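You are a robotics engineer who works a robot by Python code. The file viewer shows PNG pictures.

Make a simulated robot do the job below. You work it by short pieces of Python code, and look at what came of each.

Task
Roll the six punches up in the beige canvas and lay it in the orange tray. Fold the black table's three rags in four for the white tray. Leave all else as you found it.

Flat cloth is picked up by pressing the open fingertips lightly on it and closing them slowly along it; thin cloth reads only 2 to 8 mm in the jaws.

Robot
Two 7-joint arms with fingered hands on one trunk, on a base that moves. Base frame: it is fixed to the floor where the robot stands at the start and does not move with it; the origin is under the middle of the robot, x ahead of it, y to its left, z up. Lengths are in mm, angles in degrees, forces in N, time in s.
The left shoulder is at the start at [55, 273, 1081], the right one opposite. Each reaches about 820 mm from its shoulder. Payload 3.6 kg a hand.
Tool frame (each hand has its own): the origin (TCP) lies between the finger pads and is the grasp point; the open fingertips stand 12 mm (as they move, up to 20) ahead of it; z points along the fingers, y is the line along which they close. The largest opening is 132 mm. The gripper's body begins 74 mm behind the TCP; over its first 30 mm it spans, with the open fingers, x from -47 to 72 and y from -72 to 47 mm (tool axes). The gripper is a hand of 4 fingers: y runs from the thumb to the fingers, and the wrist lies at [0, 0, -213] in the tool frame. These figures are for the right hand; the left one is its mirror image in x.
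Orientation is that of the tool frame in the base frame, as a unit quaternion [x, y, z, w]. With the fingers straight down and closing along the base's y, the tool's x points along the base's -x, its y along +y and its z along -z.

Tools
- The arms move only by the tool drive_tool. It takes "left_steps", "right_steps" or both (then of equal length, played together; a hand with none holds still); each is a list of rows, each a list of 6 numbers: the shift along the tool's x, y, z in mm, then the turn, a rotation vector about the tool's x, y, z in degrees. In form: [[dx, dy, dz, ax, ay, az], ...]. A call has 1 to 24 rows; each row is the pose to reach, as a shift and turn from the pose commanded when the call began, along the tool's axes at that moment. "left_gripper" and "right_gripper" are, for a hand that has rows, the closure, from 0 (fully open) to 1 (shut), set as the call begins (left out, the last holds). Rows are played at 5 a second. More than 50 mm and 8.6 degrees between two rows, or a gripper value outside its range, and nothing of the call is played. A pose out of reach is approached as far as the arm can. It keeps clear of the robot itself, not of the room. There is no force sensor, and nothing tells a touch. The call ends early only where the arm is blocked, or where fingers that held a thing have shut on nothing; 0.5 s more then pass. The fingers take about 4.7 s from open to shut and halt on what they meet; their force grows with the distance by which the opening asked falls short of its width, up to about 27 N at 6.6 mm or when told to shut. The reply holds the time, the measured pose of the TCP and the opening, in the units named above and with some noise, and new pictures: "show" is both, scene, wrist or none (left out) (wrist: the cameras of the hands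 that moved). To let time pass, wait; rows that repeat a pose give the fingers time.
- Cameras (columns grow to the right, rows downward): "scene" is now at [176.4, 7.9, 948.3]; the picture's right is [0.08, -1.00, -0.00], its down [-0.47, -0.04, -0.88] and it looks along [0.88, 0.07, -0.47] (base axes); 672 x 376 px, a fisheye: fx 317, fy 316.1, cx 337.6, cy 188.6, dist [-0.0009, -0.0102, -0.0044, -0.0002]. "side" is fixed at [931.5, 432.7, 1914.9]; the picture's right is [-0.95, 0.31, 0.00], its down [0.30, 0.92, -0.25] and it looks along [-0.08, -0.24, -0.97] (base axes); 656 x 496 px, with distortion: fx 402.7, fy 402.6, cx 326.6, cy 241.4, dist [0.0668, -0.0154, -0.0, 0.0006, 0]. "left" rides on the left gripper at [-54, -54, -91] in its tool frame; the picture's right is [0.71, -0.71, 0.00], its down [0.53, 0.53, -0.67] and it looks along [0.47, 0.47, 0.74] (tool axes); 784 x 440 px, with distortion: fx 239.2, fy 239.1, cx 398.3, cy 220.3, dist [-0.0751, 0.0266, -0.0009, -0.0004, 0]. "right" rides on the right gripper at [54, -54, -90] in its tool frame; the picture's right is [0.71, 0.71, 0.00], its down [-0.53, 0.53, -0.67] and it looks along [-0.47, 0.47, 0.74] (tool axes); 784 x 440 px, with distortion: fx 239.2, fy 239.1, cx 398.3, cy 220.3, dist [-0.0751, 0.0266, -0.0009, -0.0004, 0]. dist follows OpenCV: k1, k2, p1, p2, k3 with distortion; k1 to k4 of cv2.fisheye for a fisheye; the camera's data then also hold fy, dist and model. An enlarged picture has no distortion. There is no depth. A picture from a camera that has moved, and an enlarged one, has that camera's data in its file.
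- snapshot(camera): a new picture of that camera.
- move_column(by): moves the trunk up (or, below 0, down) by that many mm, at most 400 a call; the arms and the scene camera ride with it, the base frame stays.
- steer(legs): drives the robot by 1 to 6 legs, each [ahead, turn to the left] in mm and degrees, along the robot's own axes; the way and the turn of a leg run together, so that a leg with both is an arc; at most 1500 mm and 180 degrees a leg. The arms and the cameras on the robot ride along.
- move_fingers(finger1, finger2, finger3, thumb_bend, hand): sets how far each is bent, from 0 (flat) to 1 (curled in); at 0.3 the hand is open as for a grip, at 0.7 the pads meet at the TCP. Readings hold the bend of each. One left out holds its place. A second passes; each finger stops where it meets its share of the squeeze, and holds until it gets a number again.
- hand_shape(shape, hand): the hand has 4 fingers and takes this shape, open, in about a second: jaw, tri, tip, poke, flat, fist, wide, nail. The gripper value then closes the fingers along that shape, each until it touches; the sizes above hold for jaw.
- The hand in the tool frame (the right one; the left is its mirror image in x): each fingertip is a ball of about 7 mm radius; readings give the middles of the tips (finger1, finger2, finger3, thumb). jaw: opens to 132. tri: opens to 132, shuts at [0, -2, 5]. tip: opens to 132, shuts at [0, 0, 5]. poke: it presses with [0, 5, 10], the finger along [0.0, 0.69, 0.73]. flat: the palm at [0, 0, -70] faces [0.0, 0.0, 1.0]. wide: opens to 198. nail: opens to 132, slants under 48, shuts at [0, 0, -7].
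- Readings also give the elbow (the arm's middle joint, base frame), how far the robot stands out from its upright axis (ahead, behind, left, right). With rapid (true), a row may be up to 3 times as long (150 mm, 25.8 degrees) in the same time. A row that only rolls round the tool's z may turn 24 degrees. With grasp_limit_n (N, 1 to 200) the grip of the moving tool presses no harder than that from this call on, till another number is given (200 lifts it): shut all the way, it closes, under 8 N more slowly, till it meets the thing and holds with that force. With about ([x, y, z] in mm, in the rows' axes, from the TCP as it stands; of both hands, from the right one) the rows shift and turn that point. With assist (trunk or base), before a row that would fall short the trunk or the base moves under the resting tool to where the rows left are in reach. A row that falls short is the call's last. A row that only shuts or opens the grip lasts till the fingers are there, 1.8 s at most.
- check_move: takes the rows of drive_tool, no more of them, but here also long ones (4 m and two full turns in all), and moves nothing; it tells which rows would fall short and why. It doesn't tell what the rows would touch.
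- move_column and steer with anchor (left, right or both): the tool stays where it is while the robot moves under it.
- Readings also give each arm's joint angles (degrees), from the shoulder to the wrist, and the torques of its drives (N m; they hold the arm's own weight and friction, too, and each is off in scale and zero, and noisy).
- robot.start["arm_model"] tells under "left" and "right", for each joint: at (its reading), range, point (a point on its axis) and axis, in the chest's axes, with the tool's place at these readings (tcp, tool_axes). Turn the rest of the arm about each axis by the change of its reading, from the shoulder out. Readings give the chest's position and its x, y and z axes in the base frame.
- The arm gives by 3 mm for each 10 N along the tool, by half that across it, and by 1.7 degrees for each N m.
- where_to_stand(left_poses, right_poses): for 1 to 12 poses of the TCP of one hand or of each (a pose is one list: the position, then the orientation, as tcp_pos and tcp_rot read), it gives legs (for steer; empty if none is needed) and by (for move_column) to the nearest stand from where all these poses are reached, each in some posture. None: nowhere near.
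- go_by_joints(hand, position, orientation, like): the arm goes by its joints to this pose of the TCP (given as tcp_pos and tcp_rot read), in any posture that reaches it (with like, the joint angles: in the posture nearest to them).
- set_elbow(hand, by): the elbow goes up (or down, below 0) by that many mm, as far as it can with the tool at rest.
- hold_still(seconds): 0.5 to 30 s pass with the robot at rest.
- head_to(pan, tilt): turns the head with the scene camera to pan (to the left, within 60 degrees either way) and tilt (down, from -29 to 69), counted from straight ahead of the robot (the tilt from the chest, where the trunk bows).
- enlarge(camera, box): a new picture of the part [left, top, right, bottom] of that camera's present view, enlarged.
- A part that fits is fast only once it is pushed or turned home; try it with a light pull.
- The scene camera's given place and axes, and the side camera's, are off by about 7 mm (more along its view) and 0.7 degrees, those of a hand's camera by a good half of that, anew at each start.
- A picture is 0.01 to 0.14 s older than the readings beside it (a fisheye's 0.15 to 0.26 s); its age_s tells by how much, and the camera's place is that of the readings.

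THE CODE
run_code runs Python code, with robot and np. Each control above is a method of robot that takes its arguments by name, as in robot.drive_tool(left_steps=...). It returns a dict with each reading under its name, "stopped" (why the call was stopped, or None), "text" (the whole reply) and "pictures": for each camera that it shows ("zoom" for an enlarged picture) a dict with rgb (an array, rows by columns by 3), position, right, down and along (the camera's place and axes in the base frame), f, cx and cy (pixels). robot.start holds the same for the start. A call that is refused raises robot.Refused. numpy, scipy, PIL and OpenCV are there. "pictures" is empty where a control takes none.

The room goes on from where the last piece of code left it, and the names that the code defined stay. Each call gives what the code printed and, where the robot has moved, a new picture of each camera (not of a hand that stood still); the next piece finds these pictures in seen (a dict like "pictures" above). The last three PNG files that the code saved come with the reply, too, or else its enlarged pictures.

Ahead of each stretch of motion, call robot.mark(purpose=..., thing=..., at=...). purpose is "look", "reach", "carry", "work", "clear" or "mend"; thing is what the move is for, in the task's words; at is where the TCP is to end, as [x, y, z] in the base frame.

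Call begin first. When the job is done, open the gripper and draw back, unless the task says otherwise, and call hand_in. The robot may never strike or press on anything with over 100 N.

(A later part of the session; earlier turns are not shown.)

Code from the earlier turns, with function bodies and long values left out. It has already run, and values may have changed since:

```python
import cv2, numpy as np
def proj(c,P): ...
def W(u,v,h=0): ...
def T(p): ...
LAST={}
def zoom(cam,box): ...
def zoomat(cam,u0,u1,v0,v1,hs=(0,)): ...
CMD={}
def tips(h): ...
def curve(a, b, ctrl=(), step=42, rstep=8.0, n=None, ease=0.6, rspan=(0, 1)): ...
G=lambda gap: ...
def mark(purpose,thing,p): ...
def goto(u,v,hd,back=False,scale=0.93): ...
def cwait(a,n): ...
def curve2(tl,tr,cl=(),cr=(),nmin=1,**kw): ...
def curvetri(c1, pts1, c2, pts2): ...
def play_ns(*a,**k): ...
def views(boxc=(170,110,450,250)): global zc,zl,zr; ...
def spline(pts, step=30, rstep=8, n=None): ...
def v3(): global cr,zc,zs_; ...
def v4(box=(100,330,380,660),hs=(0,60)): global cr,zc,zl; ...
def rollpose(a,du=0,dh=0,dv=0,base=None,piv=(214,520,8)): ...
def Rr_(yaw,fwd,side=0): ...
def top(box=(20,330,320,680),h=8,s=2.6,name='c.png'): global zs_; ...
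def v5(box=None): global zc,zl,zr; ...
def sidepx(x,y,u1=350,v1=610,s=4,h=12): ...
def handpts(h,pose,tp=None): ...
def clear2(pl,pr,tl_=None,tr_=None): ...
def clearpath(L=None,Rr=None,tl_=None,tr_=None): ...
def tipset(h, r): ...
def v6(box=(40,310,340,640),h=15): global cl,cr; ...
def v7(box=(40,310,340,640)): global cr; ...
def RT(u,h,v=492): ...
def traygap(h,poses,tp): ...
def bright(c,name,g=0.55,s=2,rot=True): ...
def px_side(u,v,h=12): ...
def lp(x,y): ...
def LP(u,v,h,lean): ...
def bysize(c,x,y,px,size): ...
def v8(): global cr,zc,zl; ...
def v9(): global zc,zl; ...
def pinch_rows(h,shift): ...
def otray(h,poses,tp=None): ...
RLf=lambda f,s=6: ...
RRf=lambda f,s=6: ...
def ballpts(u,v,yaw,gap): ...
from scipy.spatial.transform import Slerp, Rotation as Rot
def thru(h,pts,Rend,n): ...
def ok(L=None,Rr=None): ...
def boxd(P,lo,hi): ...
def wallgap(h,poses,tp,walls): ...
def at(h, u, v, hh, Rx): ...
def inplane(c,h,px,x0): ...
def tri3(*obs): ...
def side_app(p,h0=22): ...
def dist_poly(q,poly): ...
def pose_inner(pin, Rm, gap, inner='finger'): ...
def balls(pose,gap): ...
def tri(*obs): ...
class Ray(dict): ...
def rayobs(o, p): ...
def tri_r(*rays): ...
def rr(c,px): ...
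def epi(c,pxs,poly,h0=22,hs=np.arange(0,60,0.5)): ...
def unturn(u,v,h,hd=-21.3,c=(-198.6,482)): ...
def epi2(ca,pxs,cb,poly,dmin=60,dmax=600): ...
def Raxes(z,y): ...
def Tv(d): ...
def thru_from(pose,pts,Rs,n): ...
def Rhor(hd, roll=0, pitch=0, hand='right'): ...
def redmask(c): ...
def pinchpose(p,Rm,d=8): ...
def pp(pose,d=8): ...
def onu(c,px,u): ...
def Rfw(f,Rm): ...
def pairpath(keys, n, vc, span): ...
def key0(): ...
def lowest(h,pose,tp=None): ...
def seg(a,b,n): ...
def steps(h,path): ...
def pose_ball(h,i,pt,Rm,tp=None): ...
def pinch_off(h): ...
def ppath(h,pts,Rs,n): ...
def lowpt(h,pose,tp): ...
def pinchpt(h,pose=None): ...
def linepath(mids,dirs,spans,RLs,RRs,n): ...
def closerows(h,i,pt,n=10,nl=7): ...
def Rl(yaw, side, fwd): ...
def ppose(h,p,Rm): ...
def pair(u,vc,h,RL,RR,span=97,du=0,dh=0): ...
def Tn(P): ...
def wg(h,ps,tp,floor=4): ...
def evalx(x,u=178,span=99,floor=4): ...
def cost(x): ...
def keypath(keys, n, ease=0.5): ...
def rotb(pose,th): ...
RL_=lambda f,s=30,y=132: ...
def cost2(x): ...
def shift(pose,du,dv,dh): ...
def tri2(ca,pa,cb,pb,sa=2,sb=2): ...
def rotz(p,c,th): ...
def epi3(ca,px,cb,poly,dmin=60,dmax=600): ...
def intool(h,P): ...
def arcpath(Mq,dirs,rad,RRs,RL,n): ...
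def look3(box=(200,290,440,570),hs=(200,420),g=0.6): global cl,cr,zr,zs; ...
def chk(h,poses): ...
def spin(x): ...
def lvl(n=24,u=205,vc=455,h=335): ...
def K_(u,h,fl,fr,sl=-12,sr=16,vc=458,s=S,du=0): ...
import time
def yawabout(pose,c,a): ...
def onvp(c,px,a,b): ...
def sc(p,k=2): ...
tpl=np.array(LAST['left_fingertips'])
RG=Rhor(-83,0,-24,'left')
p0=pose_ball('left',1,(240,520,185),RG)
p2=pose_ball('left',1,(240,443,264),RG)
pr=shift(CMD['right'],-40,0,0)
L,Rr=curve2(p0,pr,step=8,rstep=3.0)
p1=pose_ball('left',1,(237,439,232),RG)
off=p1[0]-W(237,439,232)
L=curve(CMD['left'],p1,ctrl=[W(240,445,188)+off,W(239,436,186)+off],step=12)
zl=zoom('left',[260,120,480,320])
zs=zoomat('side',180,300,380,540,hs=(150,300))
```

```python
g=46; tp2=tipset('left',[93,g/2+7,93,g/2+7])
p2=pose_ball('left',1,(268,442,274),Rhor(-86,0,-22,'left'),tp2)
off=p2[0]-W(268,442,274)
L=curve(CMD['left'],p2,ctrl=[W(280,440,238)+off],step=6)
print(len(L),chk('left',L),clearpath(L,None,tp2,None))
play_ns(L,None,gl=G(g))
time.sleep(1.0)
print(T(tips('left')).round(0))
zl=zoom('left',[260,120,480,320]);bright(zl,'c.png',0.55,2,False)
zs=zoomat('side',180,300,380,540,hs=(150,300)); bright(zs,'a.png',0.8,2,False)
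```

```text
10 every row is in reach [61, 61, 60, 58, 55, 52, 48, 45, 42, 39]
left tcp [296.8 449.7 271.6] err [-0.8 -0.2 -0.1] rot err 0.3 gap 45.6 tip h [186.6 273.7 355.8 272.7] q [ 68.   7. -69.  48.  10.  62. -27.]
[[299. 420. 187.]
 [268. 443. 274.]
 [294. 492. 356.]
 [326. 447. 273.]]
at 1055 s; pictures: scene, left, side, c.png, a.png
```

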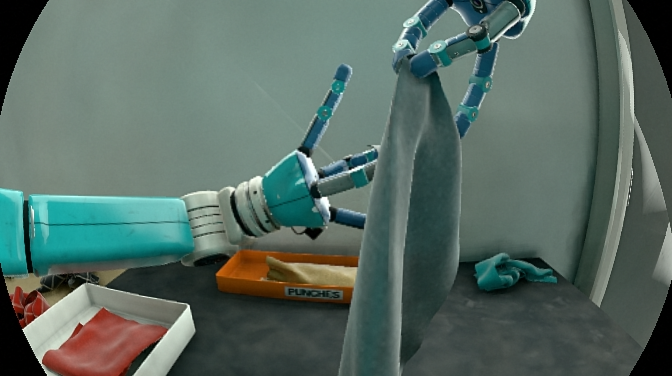

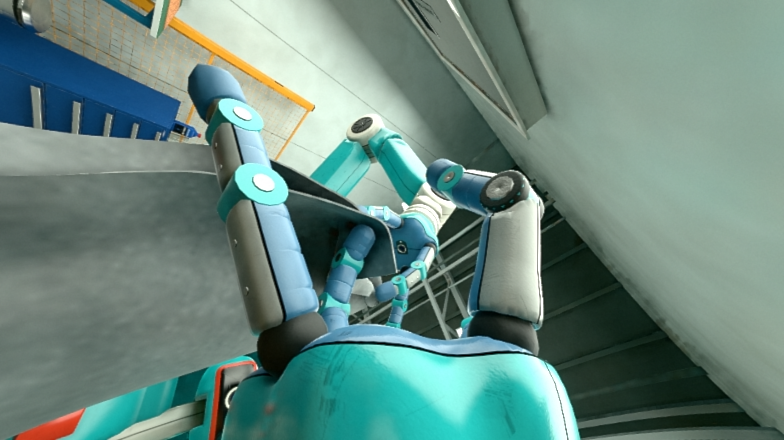

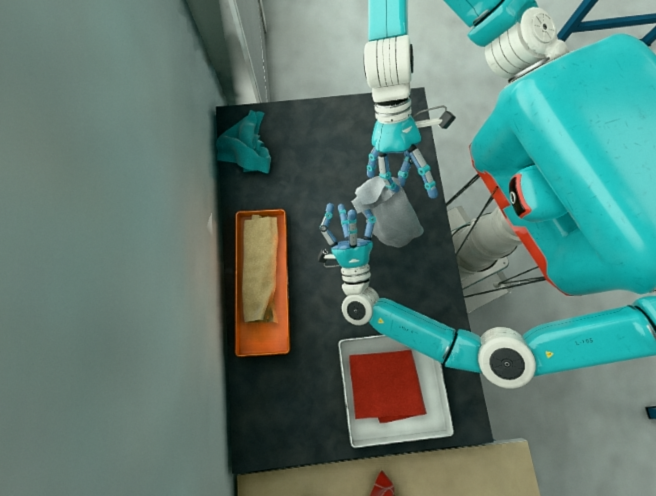

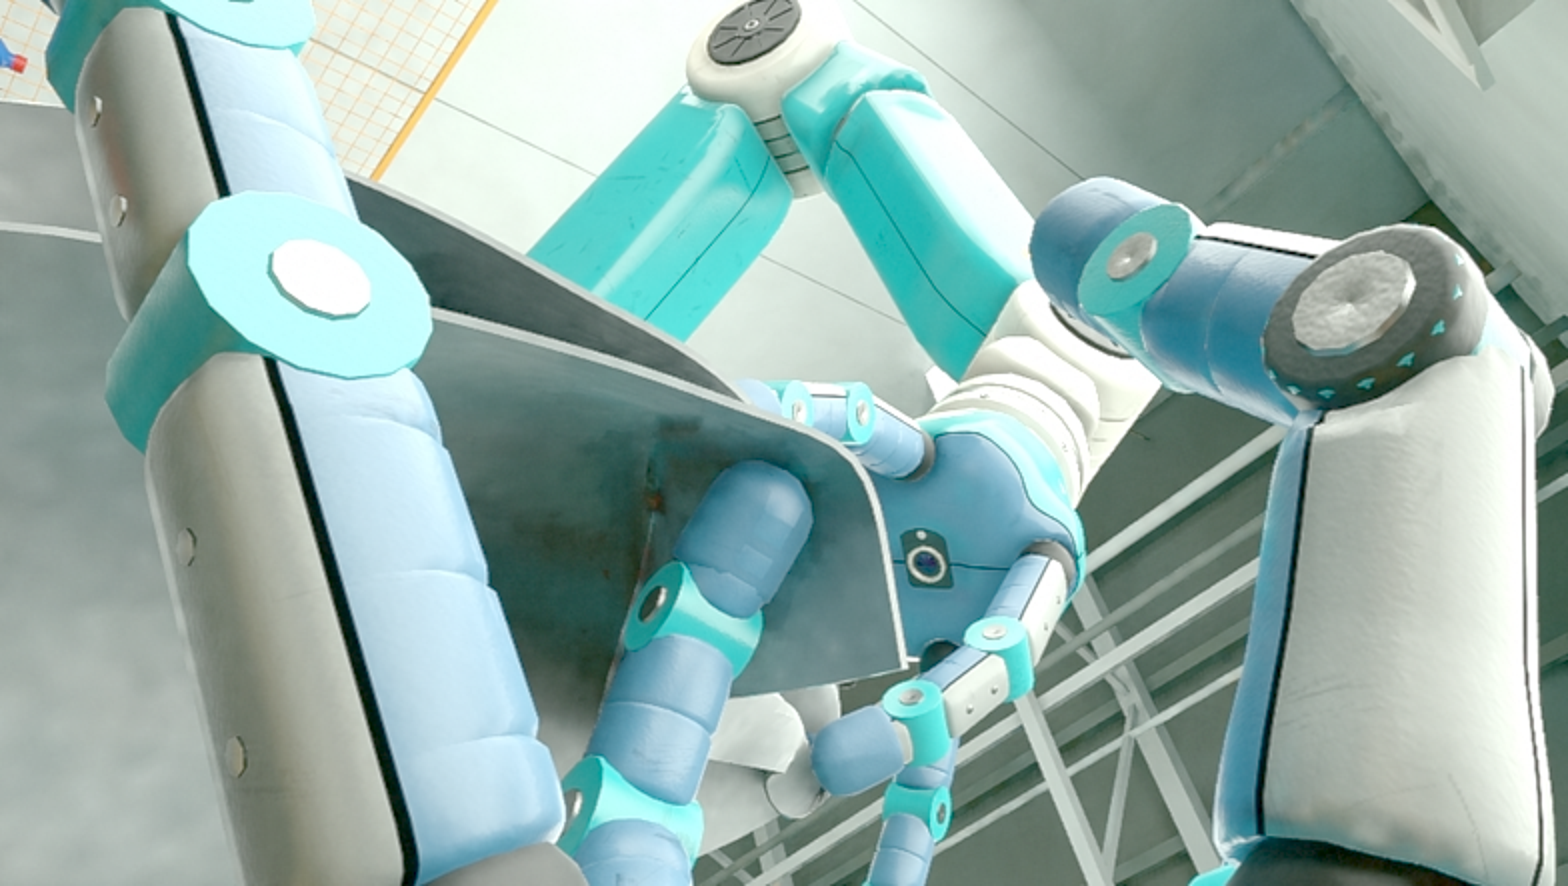

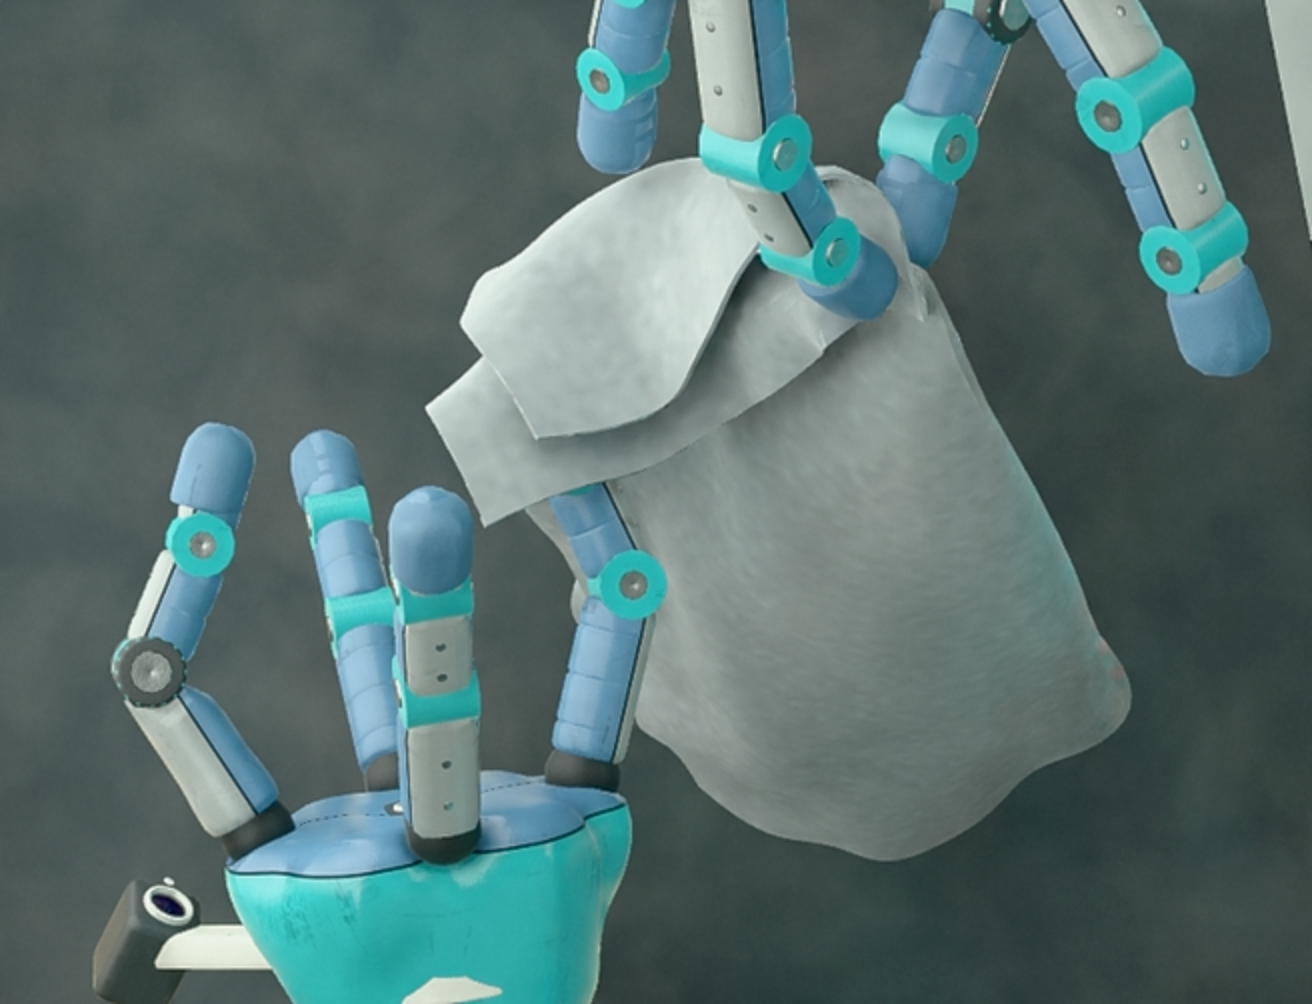

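```python
tpl=np.array(LAST['left_fingertips'])
for hd,ro,pi in [(-86,-35,-18),(-86,35,-18),(-95,-35,-15),(-100,-35,-12),(-100,-25,-20),(-100,-45,-5)]:
    Rm=Rhor(hd,ro,pi,'left'); p3=pose_ball('left',1,(256,437,277),Rm)
    pc=pose_ball('left',1,(256,437,277),Rm,tipset('left',[85,8,85,8]))
    print(hd,ro,pi,Tn(p3[0]+Rm.apply(tpl)).round(0).tolist(),round(clear2(p3,CMD['right'])[0]),round(clear2(pc,CMD['right'],tipset('left',[85,8,85,8]))[0]),chk('left',[p3]))
```

```text
-86 -35 -18 [[332.0, 434.0, 220.0], [256.0, 437.0, 277.0], [224.0, 477.0, 363.0], [303.0, 451.0, 308.0]] 7 -5 every row is in reach
-86 35 -18 [[230.0, 416.0, 188.0], [256.0, 437.0, 277.0], [332.0, 473.0, 330.0], [304.0, 430.0, 245.0]] 29 29 every row is in reach
-95 -35 -15 [[331.0, 425.0, 220.0], [256.0, 437.0, 277.0], [230.0, 477.0, 365.0], [305.0, 442.0, 309.0]] 7 -2 every row is in reach
-100 -35 -12 [[330.0, 421.0, 220.0], [256.0, 437.0, 277.0], [233.0, 474.0, 366.0], [305.0, 436.0, 309.0]] 6 -1 every row is in reach
-100 -25 -20 [[318.0, 411.0, 209.0], [256.0, 437.0, 277.0], [252.0, 484.0, 365.0], [310.0, 436.0, 300.0]] 21 11 every row is in reach
-100 -45 -5 [[340.0, 428.0, 234.0], [256.0, 437.0, 277.0], [215.0, 465.0, 363.0], [298.0, 434.0, 318.0]] -3 -10 every row is in reach
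at 1055 s; pictures: scene, side
```

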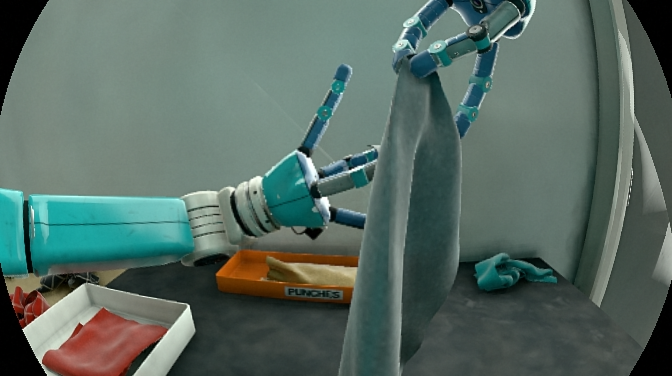

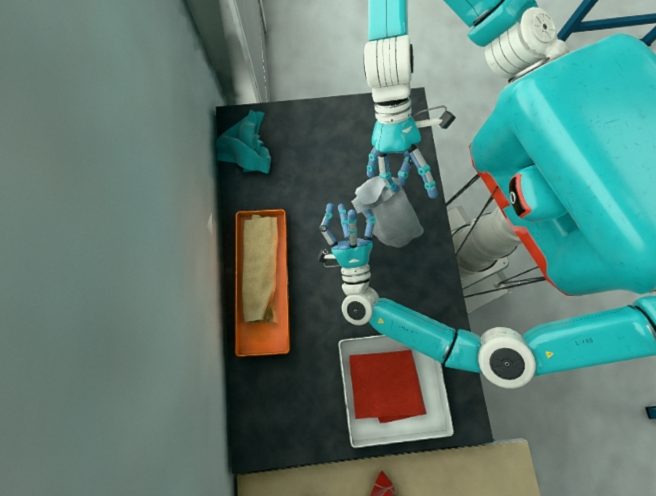

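```python
tLc=tipset('left',[85,8,85,8])
Rm=Rhor(-97,-22,-28,'left'); p3=pose_ball('left',1,(255,437,276),Rm); pc=pose_ball('left',1,(255,437,276),Rm,tLc)
c1=clear2(p3,CMD['right'])[0];c2=clear2(pc,CMD['right'],tLc)[0];s=chk('left',[p3]);print(c1,c2,s)
if min(c1,c2)>15 and 'every' in s:
    b0=T(tips('left')[1]); sl=Slerp([0,1],Rot.concatenate([CMD['left'][1],Rm]))
    L=[pose_ball('left',1,b0+(np.array((255,437,276))-b0)*x,sl(x)) for x in (0.1,0.25,0.42,0.6,0.77,0.92,1)]
    play_ns(L,None); time.sleep(0.8)
    print(T(tips('left')).round(0))
    zl=zoom('left',[260,120,480,320]);bright(zl,'c.png',0.55,2,False)
    zs=zoomat('side',190,300,390,500,hs=(230,310)); bright(zs,'a.png',0.8,2,False)
```

```text
29.02715027423534 21.560469976522896 every row is in reach
left tcp [283.  443.1 283.4] err [-0.5 -0.5  0. ] rot err 0.2 gap 45.6 tip h [208.  276.1 356.6 294.7] q [ 72.  -6. -64.  24.   7.  85. -42.]
[[312. 403. 208.]
 [254. 436. 276.]
 [254. 495. 357.]
 [310. 440. 295.]]
at 1057 s; pictures: scene, left, side, c.png, a.png
```

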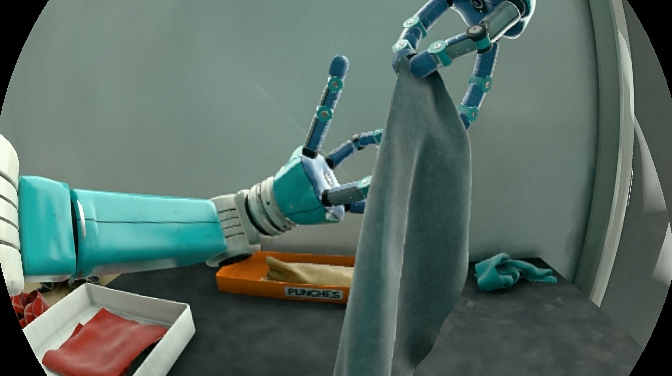

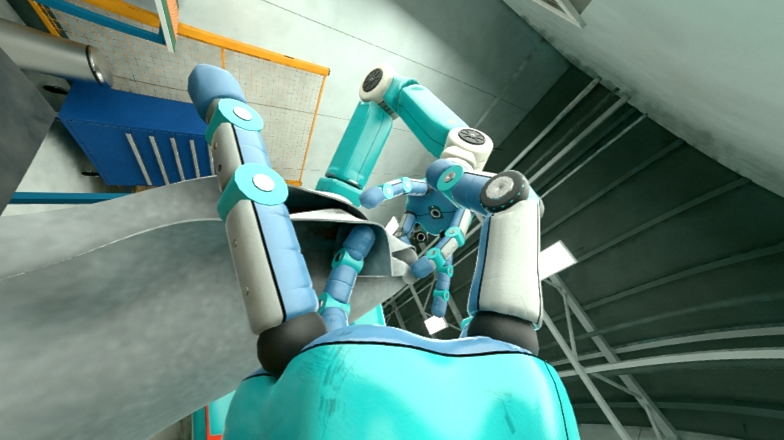

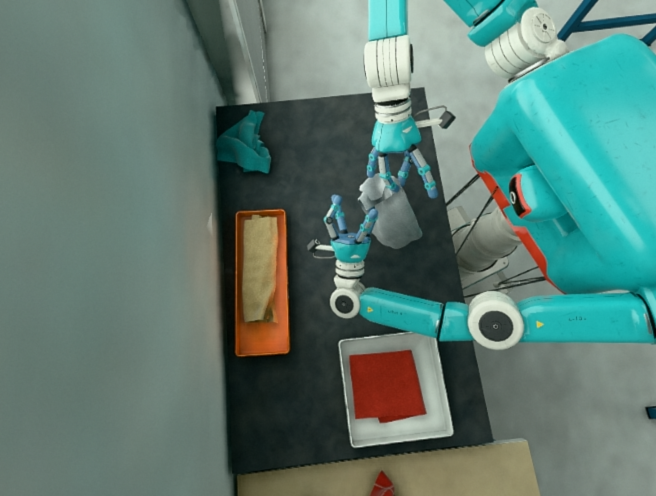

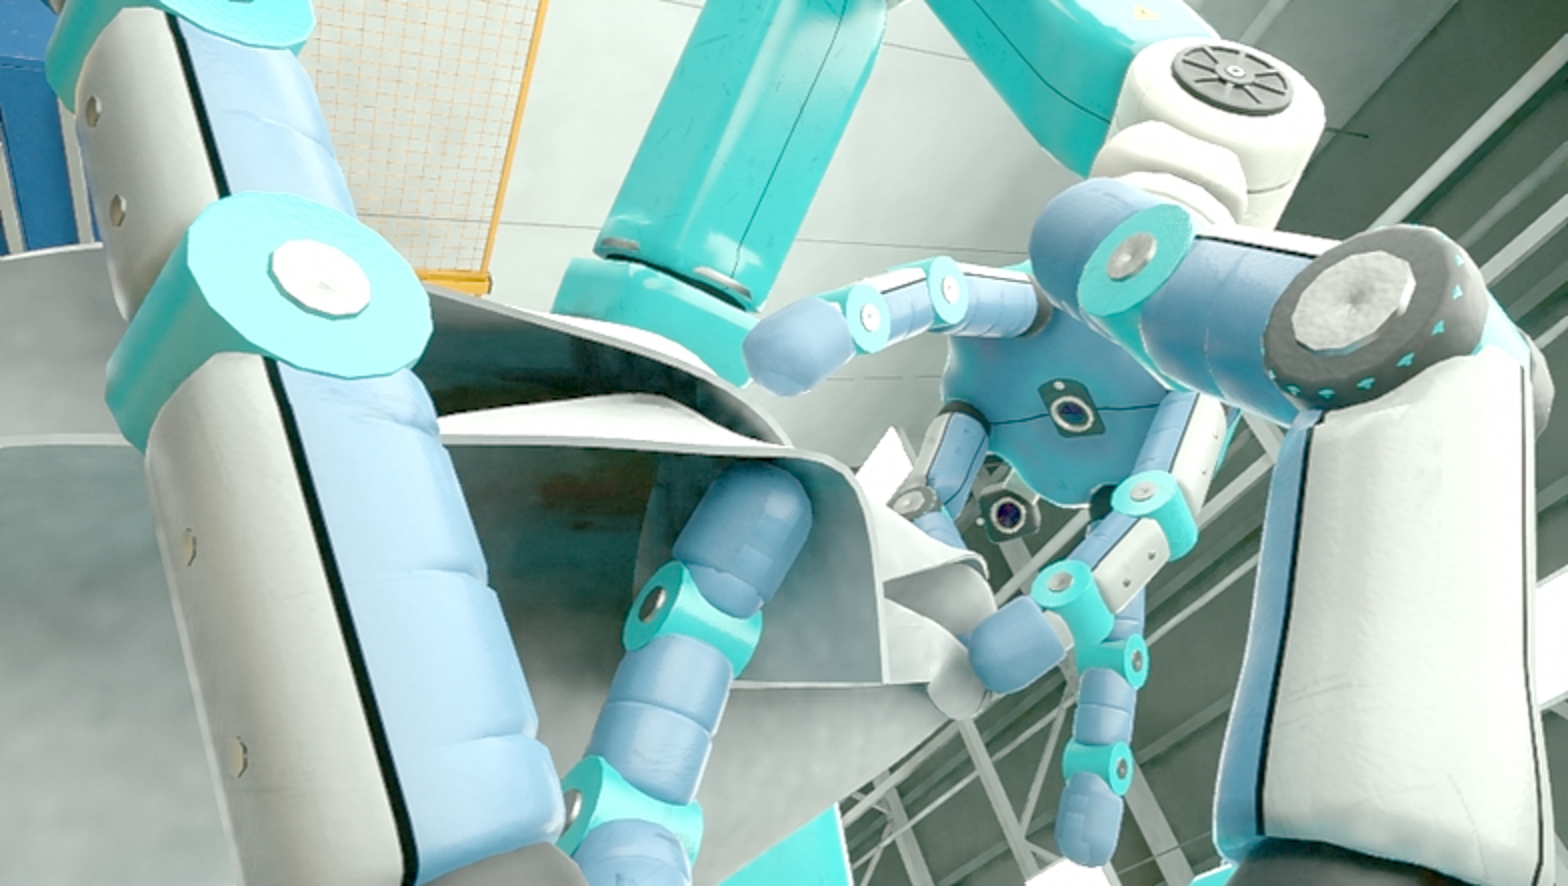

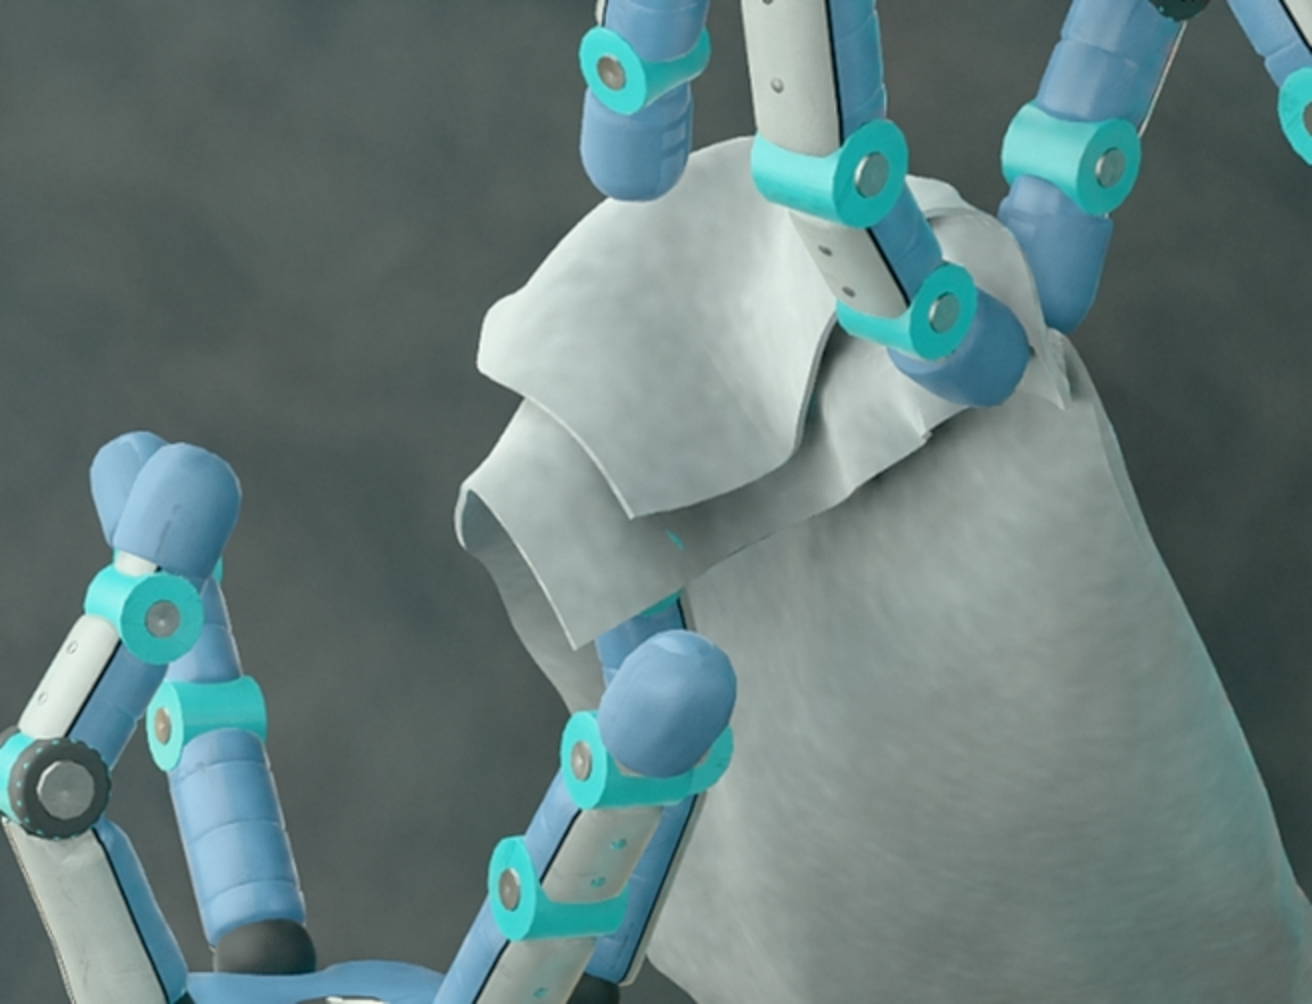

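```python
def ballpath(h,i,pts,Rm,n):
    b0=T(tips(h)[i]); sl=Slerp([0,1],Rot.concatenate([CMD[h][1],Rm]))
    q=curve((W(*b0),Rm),(W(*pts[-1]),Rm),ctrl=[W(*p) for p in pts[:-1]],n=n)
    return [pose_ball(h,i,T(p[0]),sl((k+1)/n)) for k,p in enumerate(q)]
Rm=Rhor(-92,-10,-26,'left')
L=ballpath('left',1,[(236,442,264)],Rm,7)
print(clearpath(L,None),chk('left',L))
play_ns(L,None); time.sleep(0.8)
print(T(tips('left')).round(0))
zl=zoom('left',[260,120,480,320]);bright(zl,'c.png',0.55,2,False)
zs=zoomat('side',190,300,390,500,hs=(230,310)); bright(zs,'a.png',0.8,2,False)
```

```text
[29, 29, 31, 32, 34, 35, 37] every row is in reach
left tcp [264.7 447.8 266.2] err [-0.8 -0.3 -0.2] rot err 0.2 gap 45.6 tip h [184.9 263.9 345.9 272.3] q [ 65.   6. -67.  49.   7.  68. -36.]
[[279. 412. 185.]
 [235. 442. 264.]
 [250. 496. 346.]
 [293. 444. 272.]]
at 1060 s; pictures: scene, left, side, c.png, a.png
```

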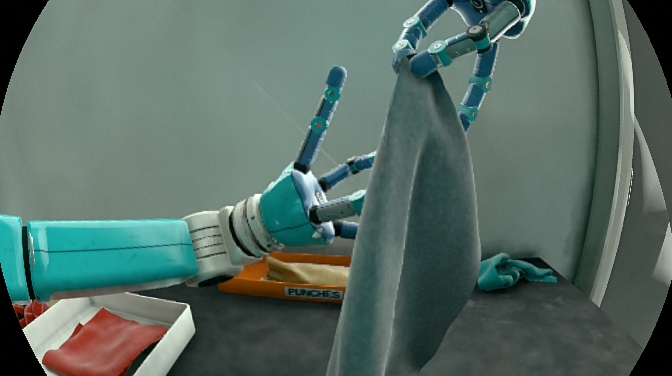

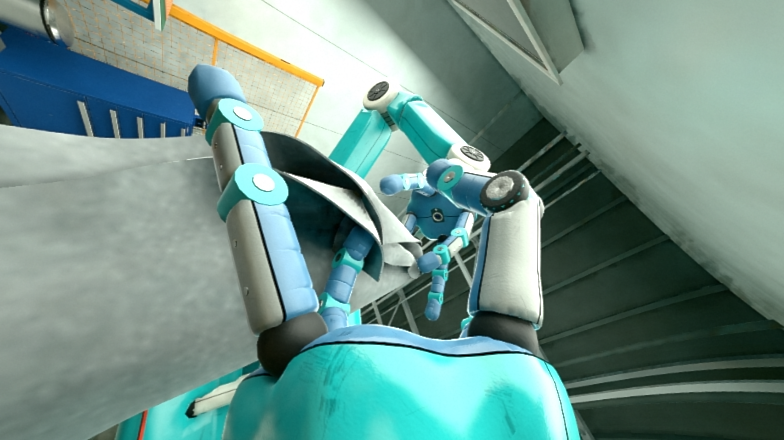

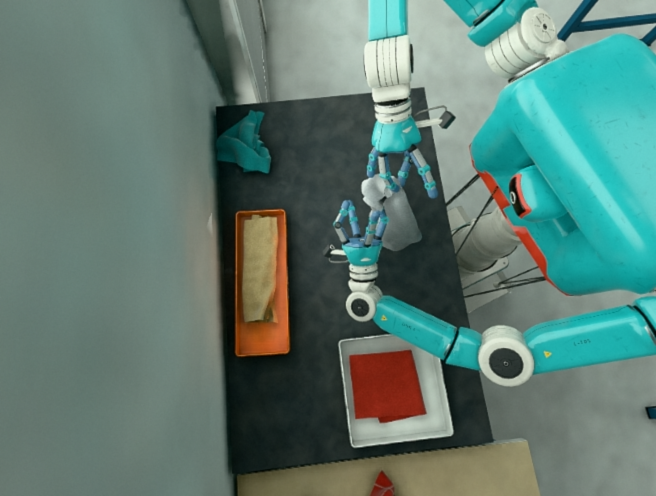

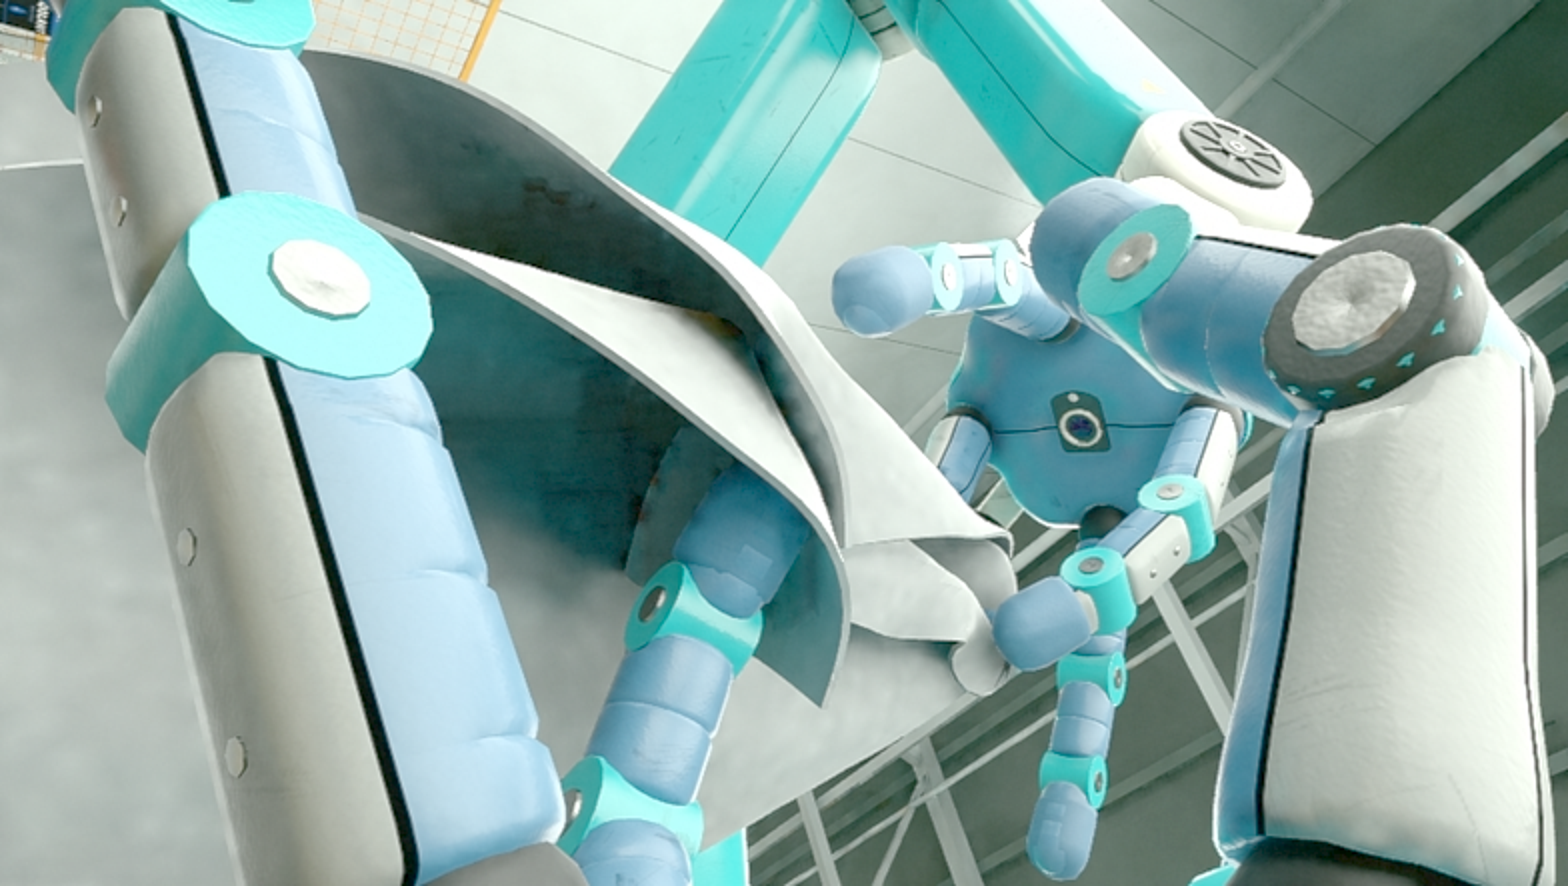

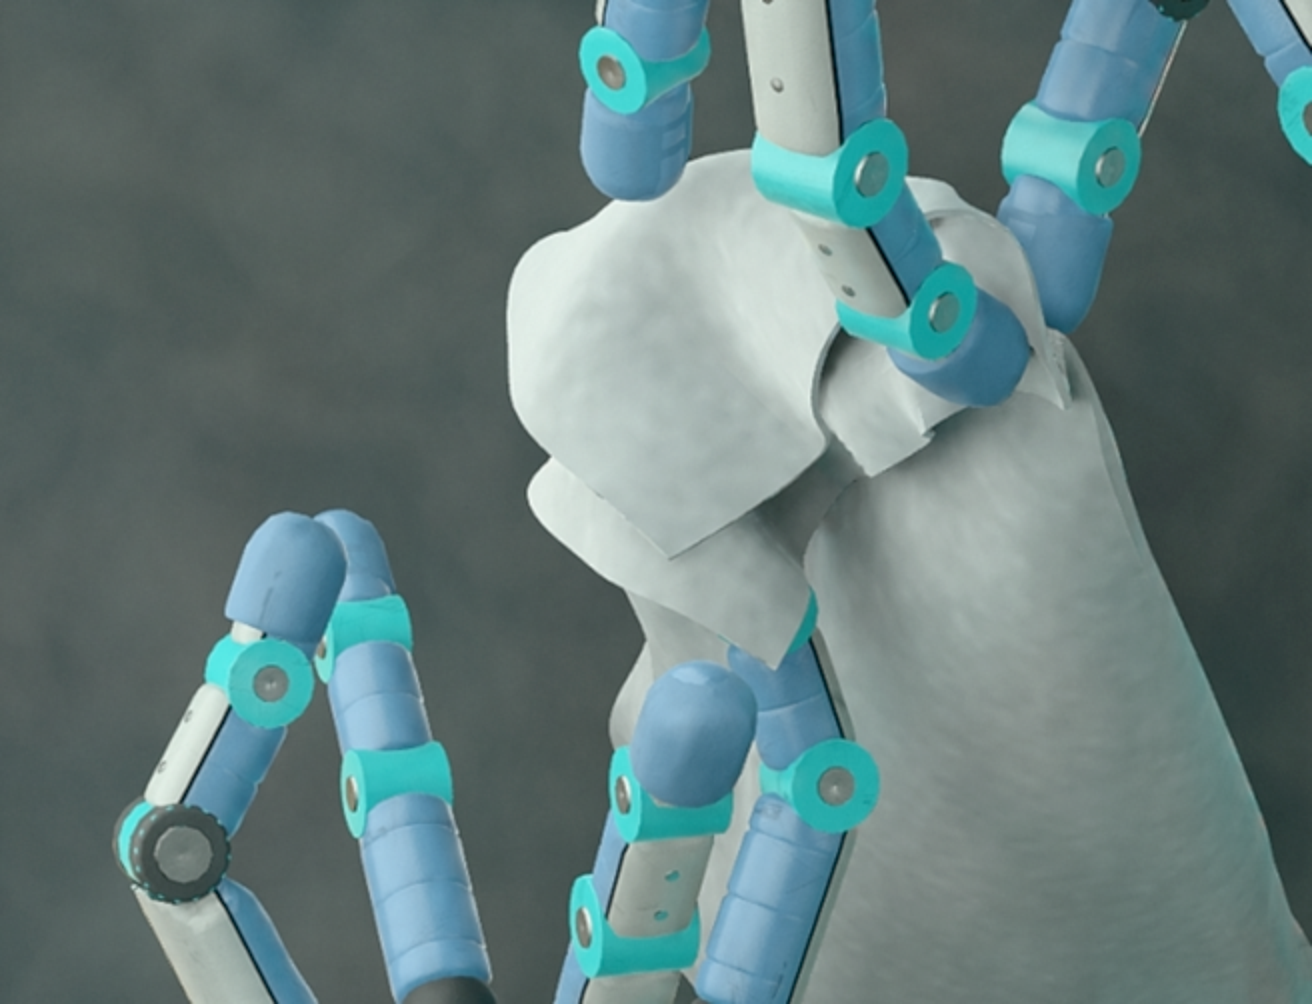

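```python
Rm=Rhor(-88,-5,-24,'left')
L=ballpath('left',1,[(240,442,245),(229,441,237)],Rm,6)
play_ns(L,None); time.sleep(0.6)
print(T(tips('left')).round(0))
zl=zoom('left',[260,120,480,320]);bright(zl,'c.png',0.55,2,False)
zs=zoomat('side',190,300,390,500,hs=(230,310)); bright(zs,'a.png',0.8,2,False)
```

```text
left tcp [258.1 447.8 237.2] err [-0.3 -0.2 -0.1] rot err 0.3 gap 45.6 tip h [153.8 237.  319.4 240.9] q [ 61.   8. -68.  55.   7.  62. -35.]
[[267. 415. 154.]
 [229. 441. 237.]
 [249. 493. 319.]
 [287. 445. 241.]]
at 1062 s; pictures: scene, left, side, c.png, a.png
```

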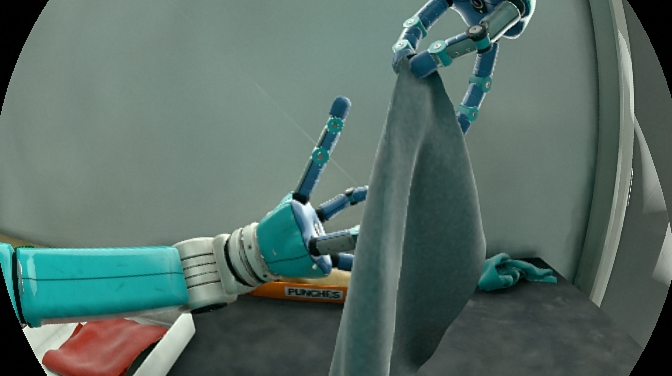

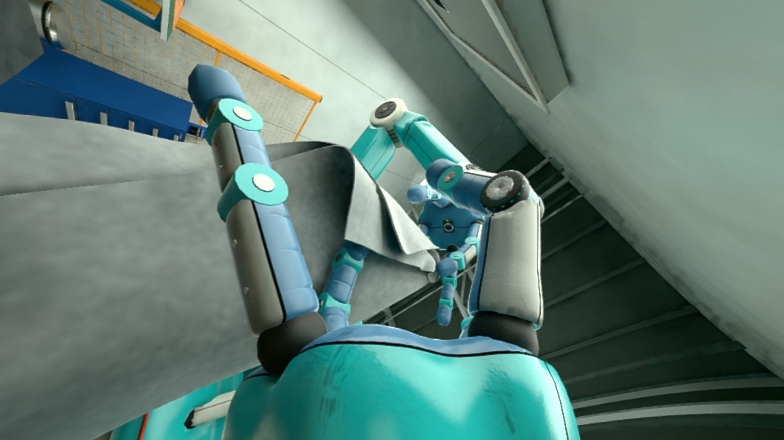

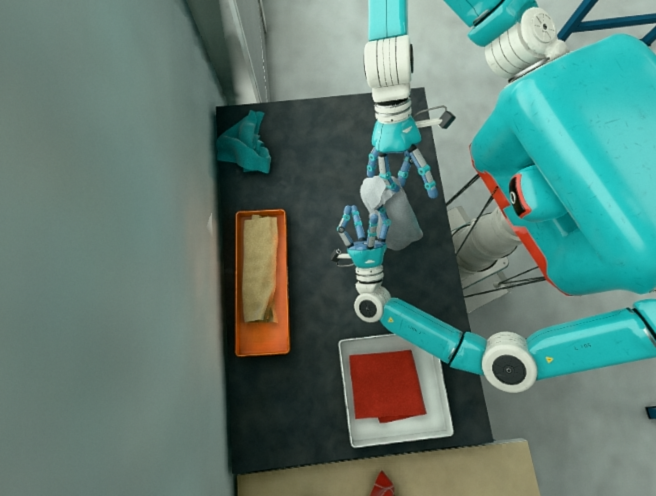

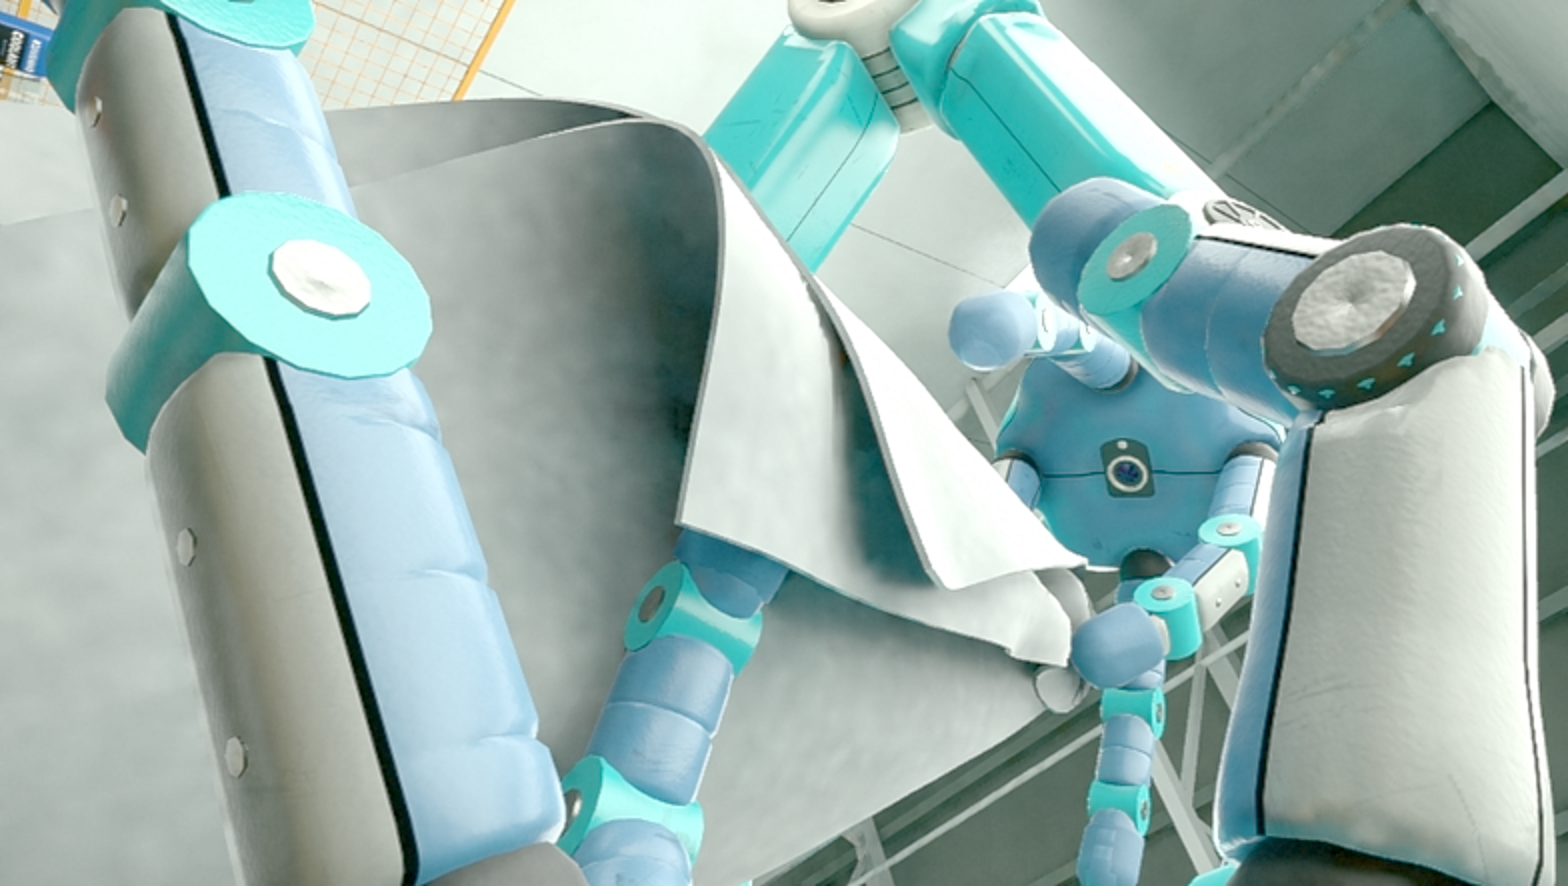

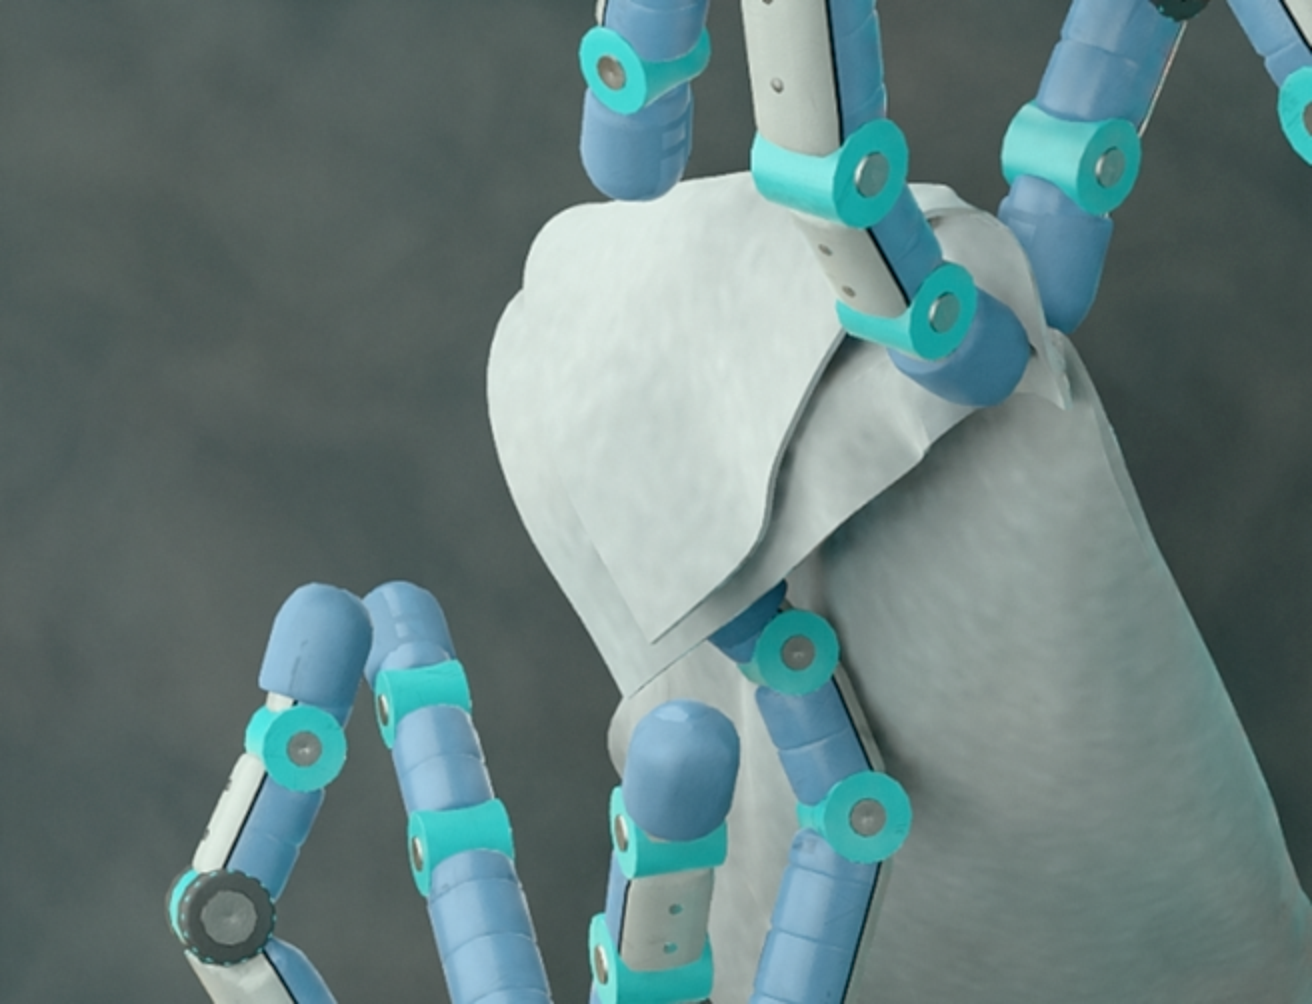

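```python
Rm=Rhor(-90,-8,-25,'left')
L=ballpath('left',1,[(226,441,247),(235,441,247)],Rhor(-88,-5,-24,'left'),3)
play_ns(L,None,quiet=True)
L=ballpath('left',1,[(266,441,250),(256,442,279)],Rm,8)
print(clearpath(L,None))
play_ns(L,None); time.sleep(0.8)
print(T(tips('left')).round(0))
zl=zoom('left',[260,120,480,320]);bright(zl,'c.png',0.55,2,False)
zs=zoomat('side',190,300,390,500,hs=(230,310)); bright(zs,'a.png',0.8,2,False)
print(proj(zs,tips('left')[1])*2)
```

```text
[47, 48, 47, 44, 41, 38, 34, 31]
left tcp [285.1 448.5 280.7] err [-0.3 -0.1  0.1] rot err 0.2 gap 45.6 tip h [198.3 279.2 361.7 285.8] q [ 68.   4. -66.  46.   7.  67. -32.]
[[298. 414. 198.]
 [256. 442. 279.]
 [273. 495. 362.]
 [314. 446. 286.]]
[561.9 479.6]
at 1065 s; pictures: scene, left, side, c.png, a.png
```

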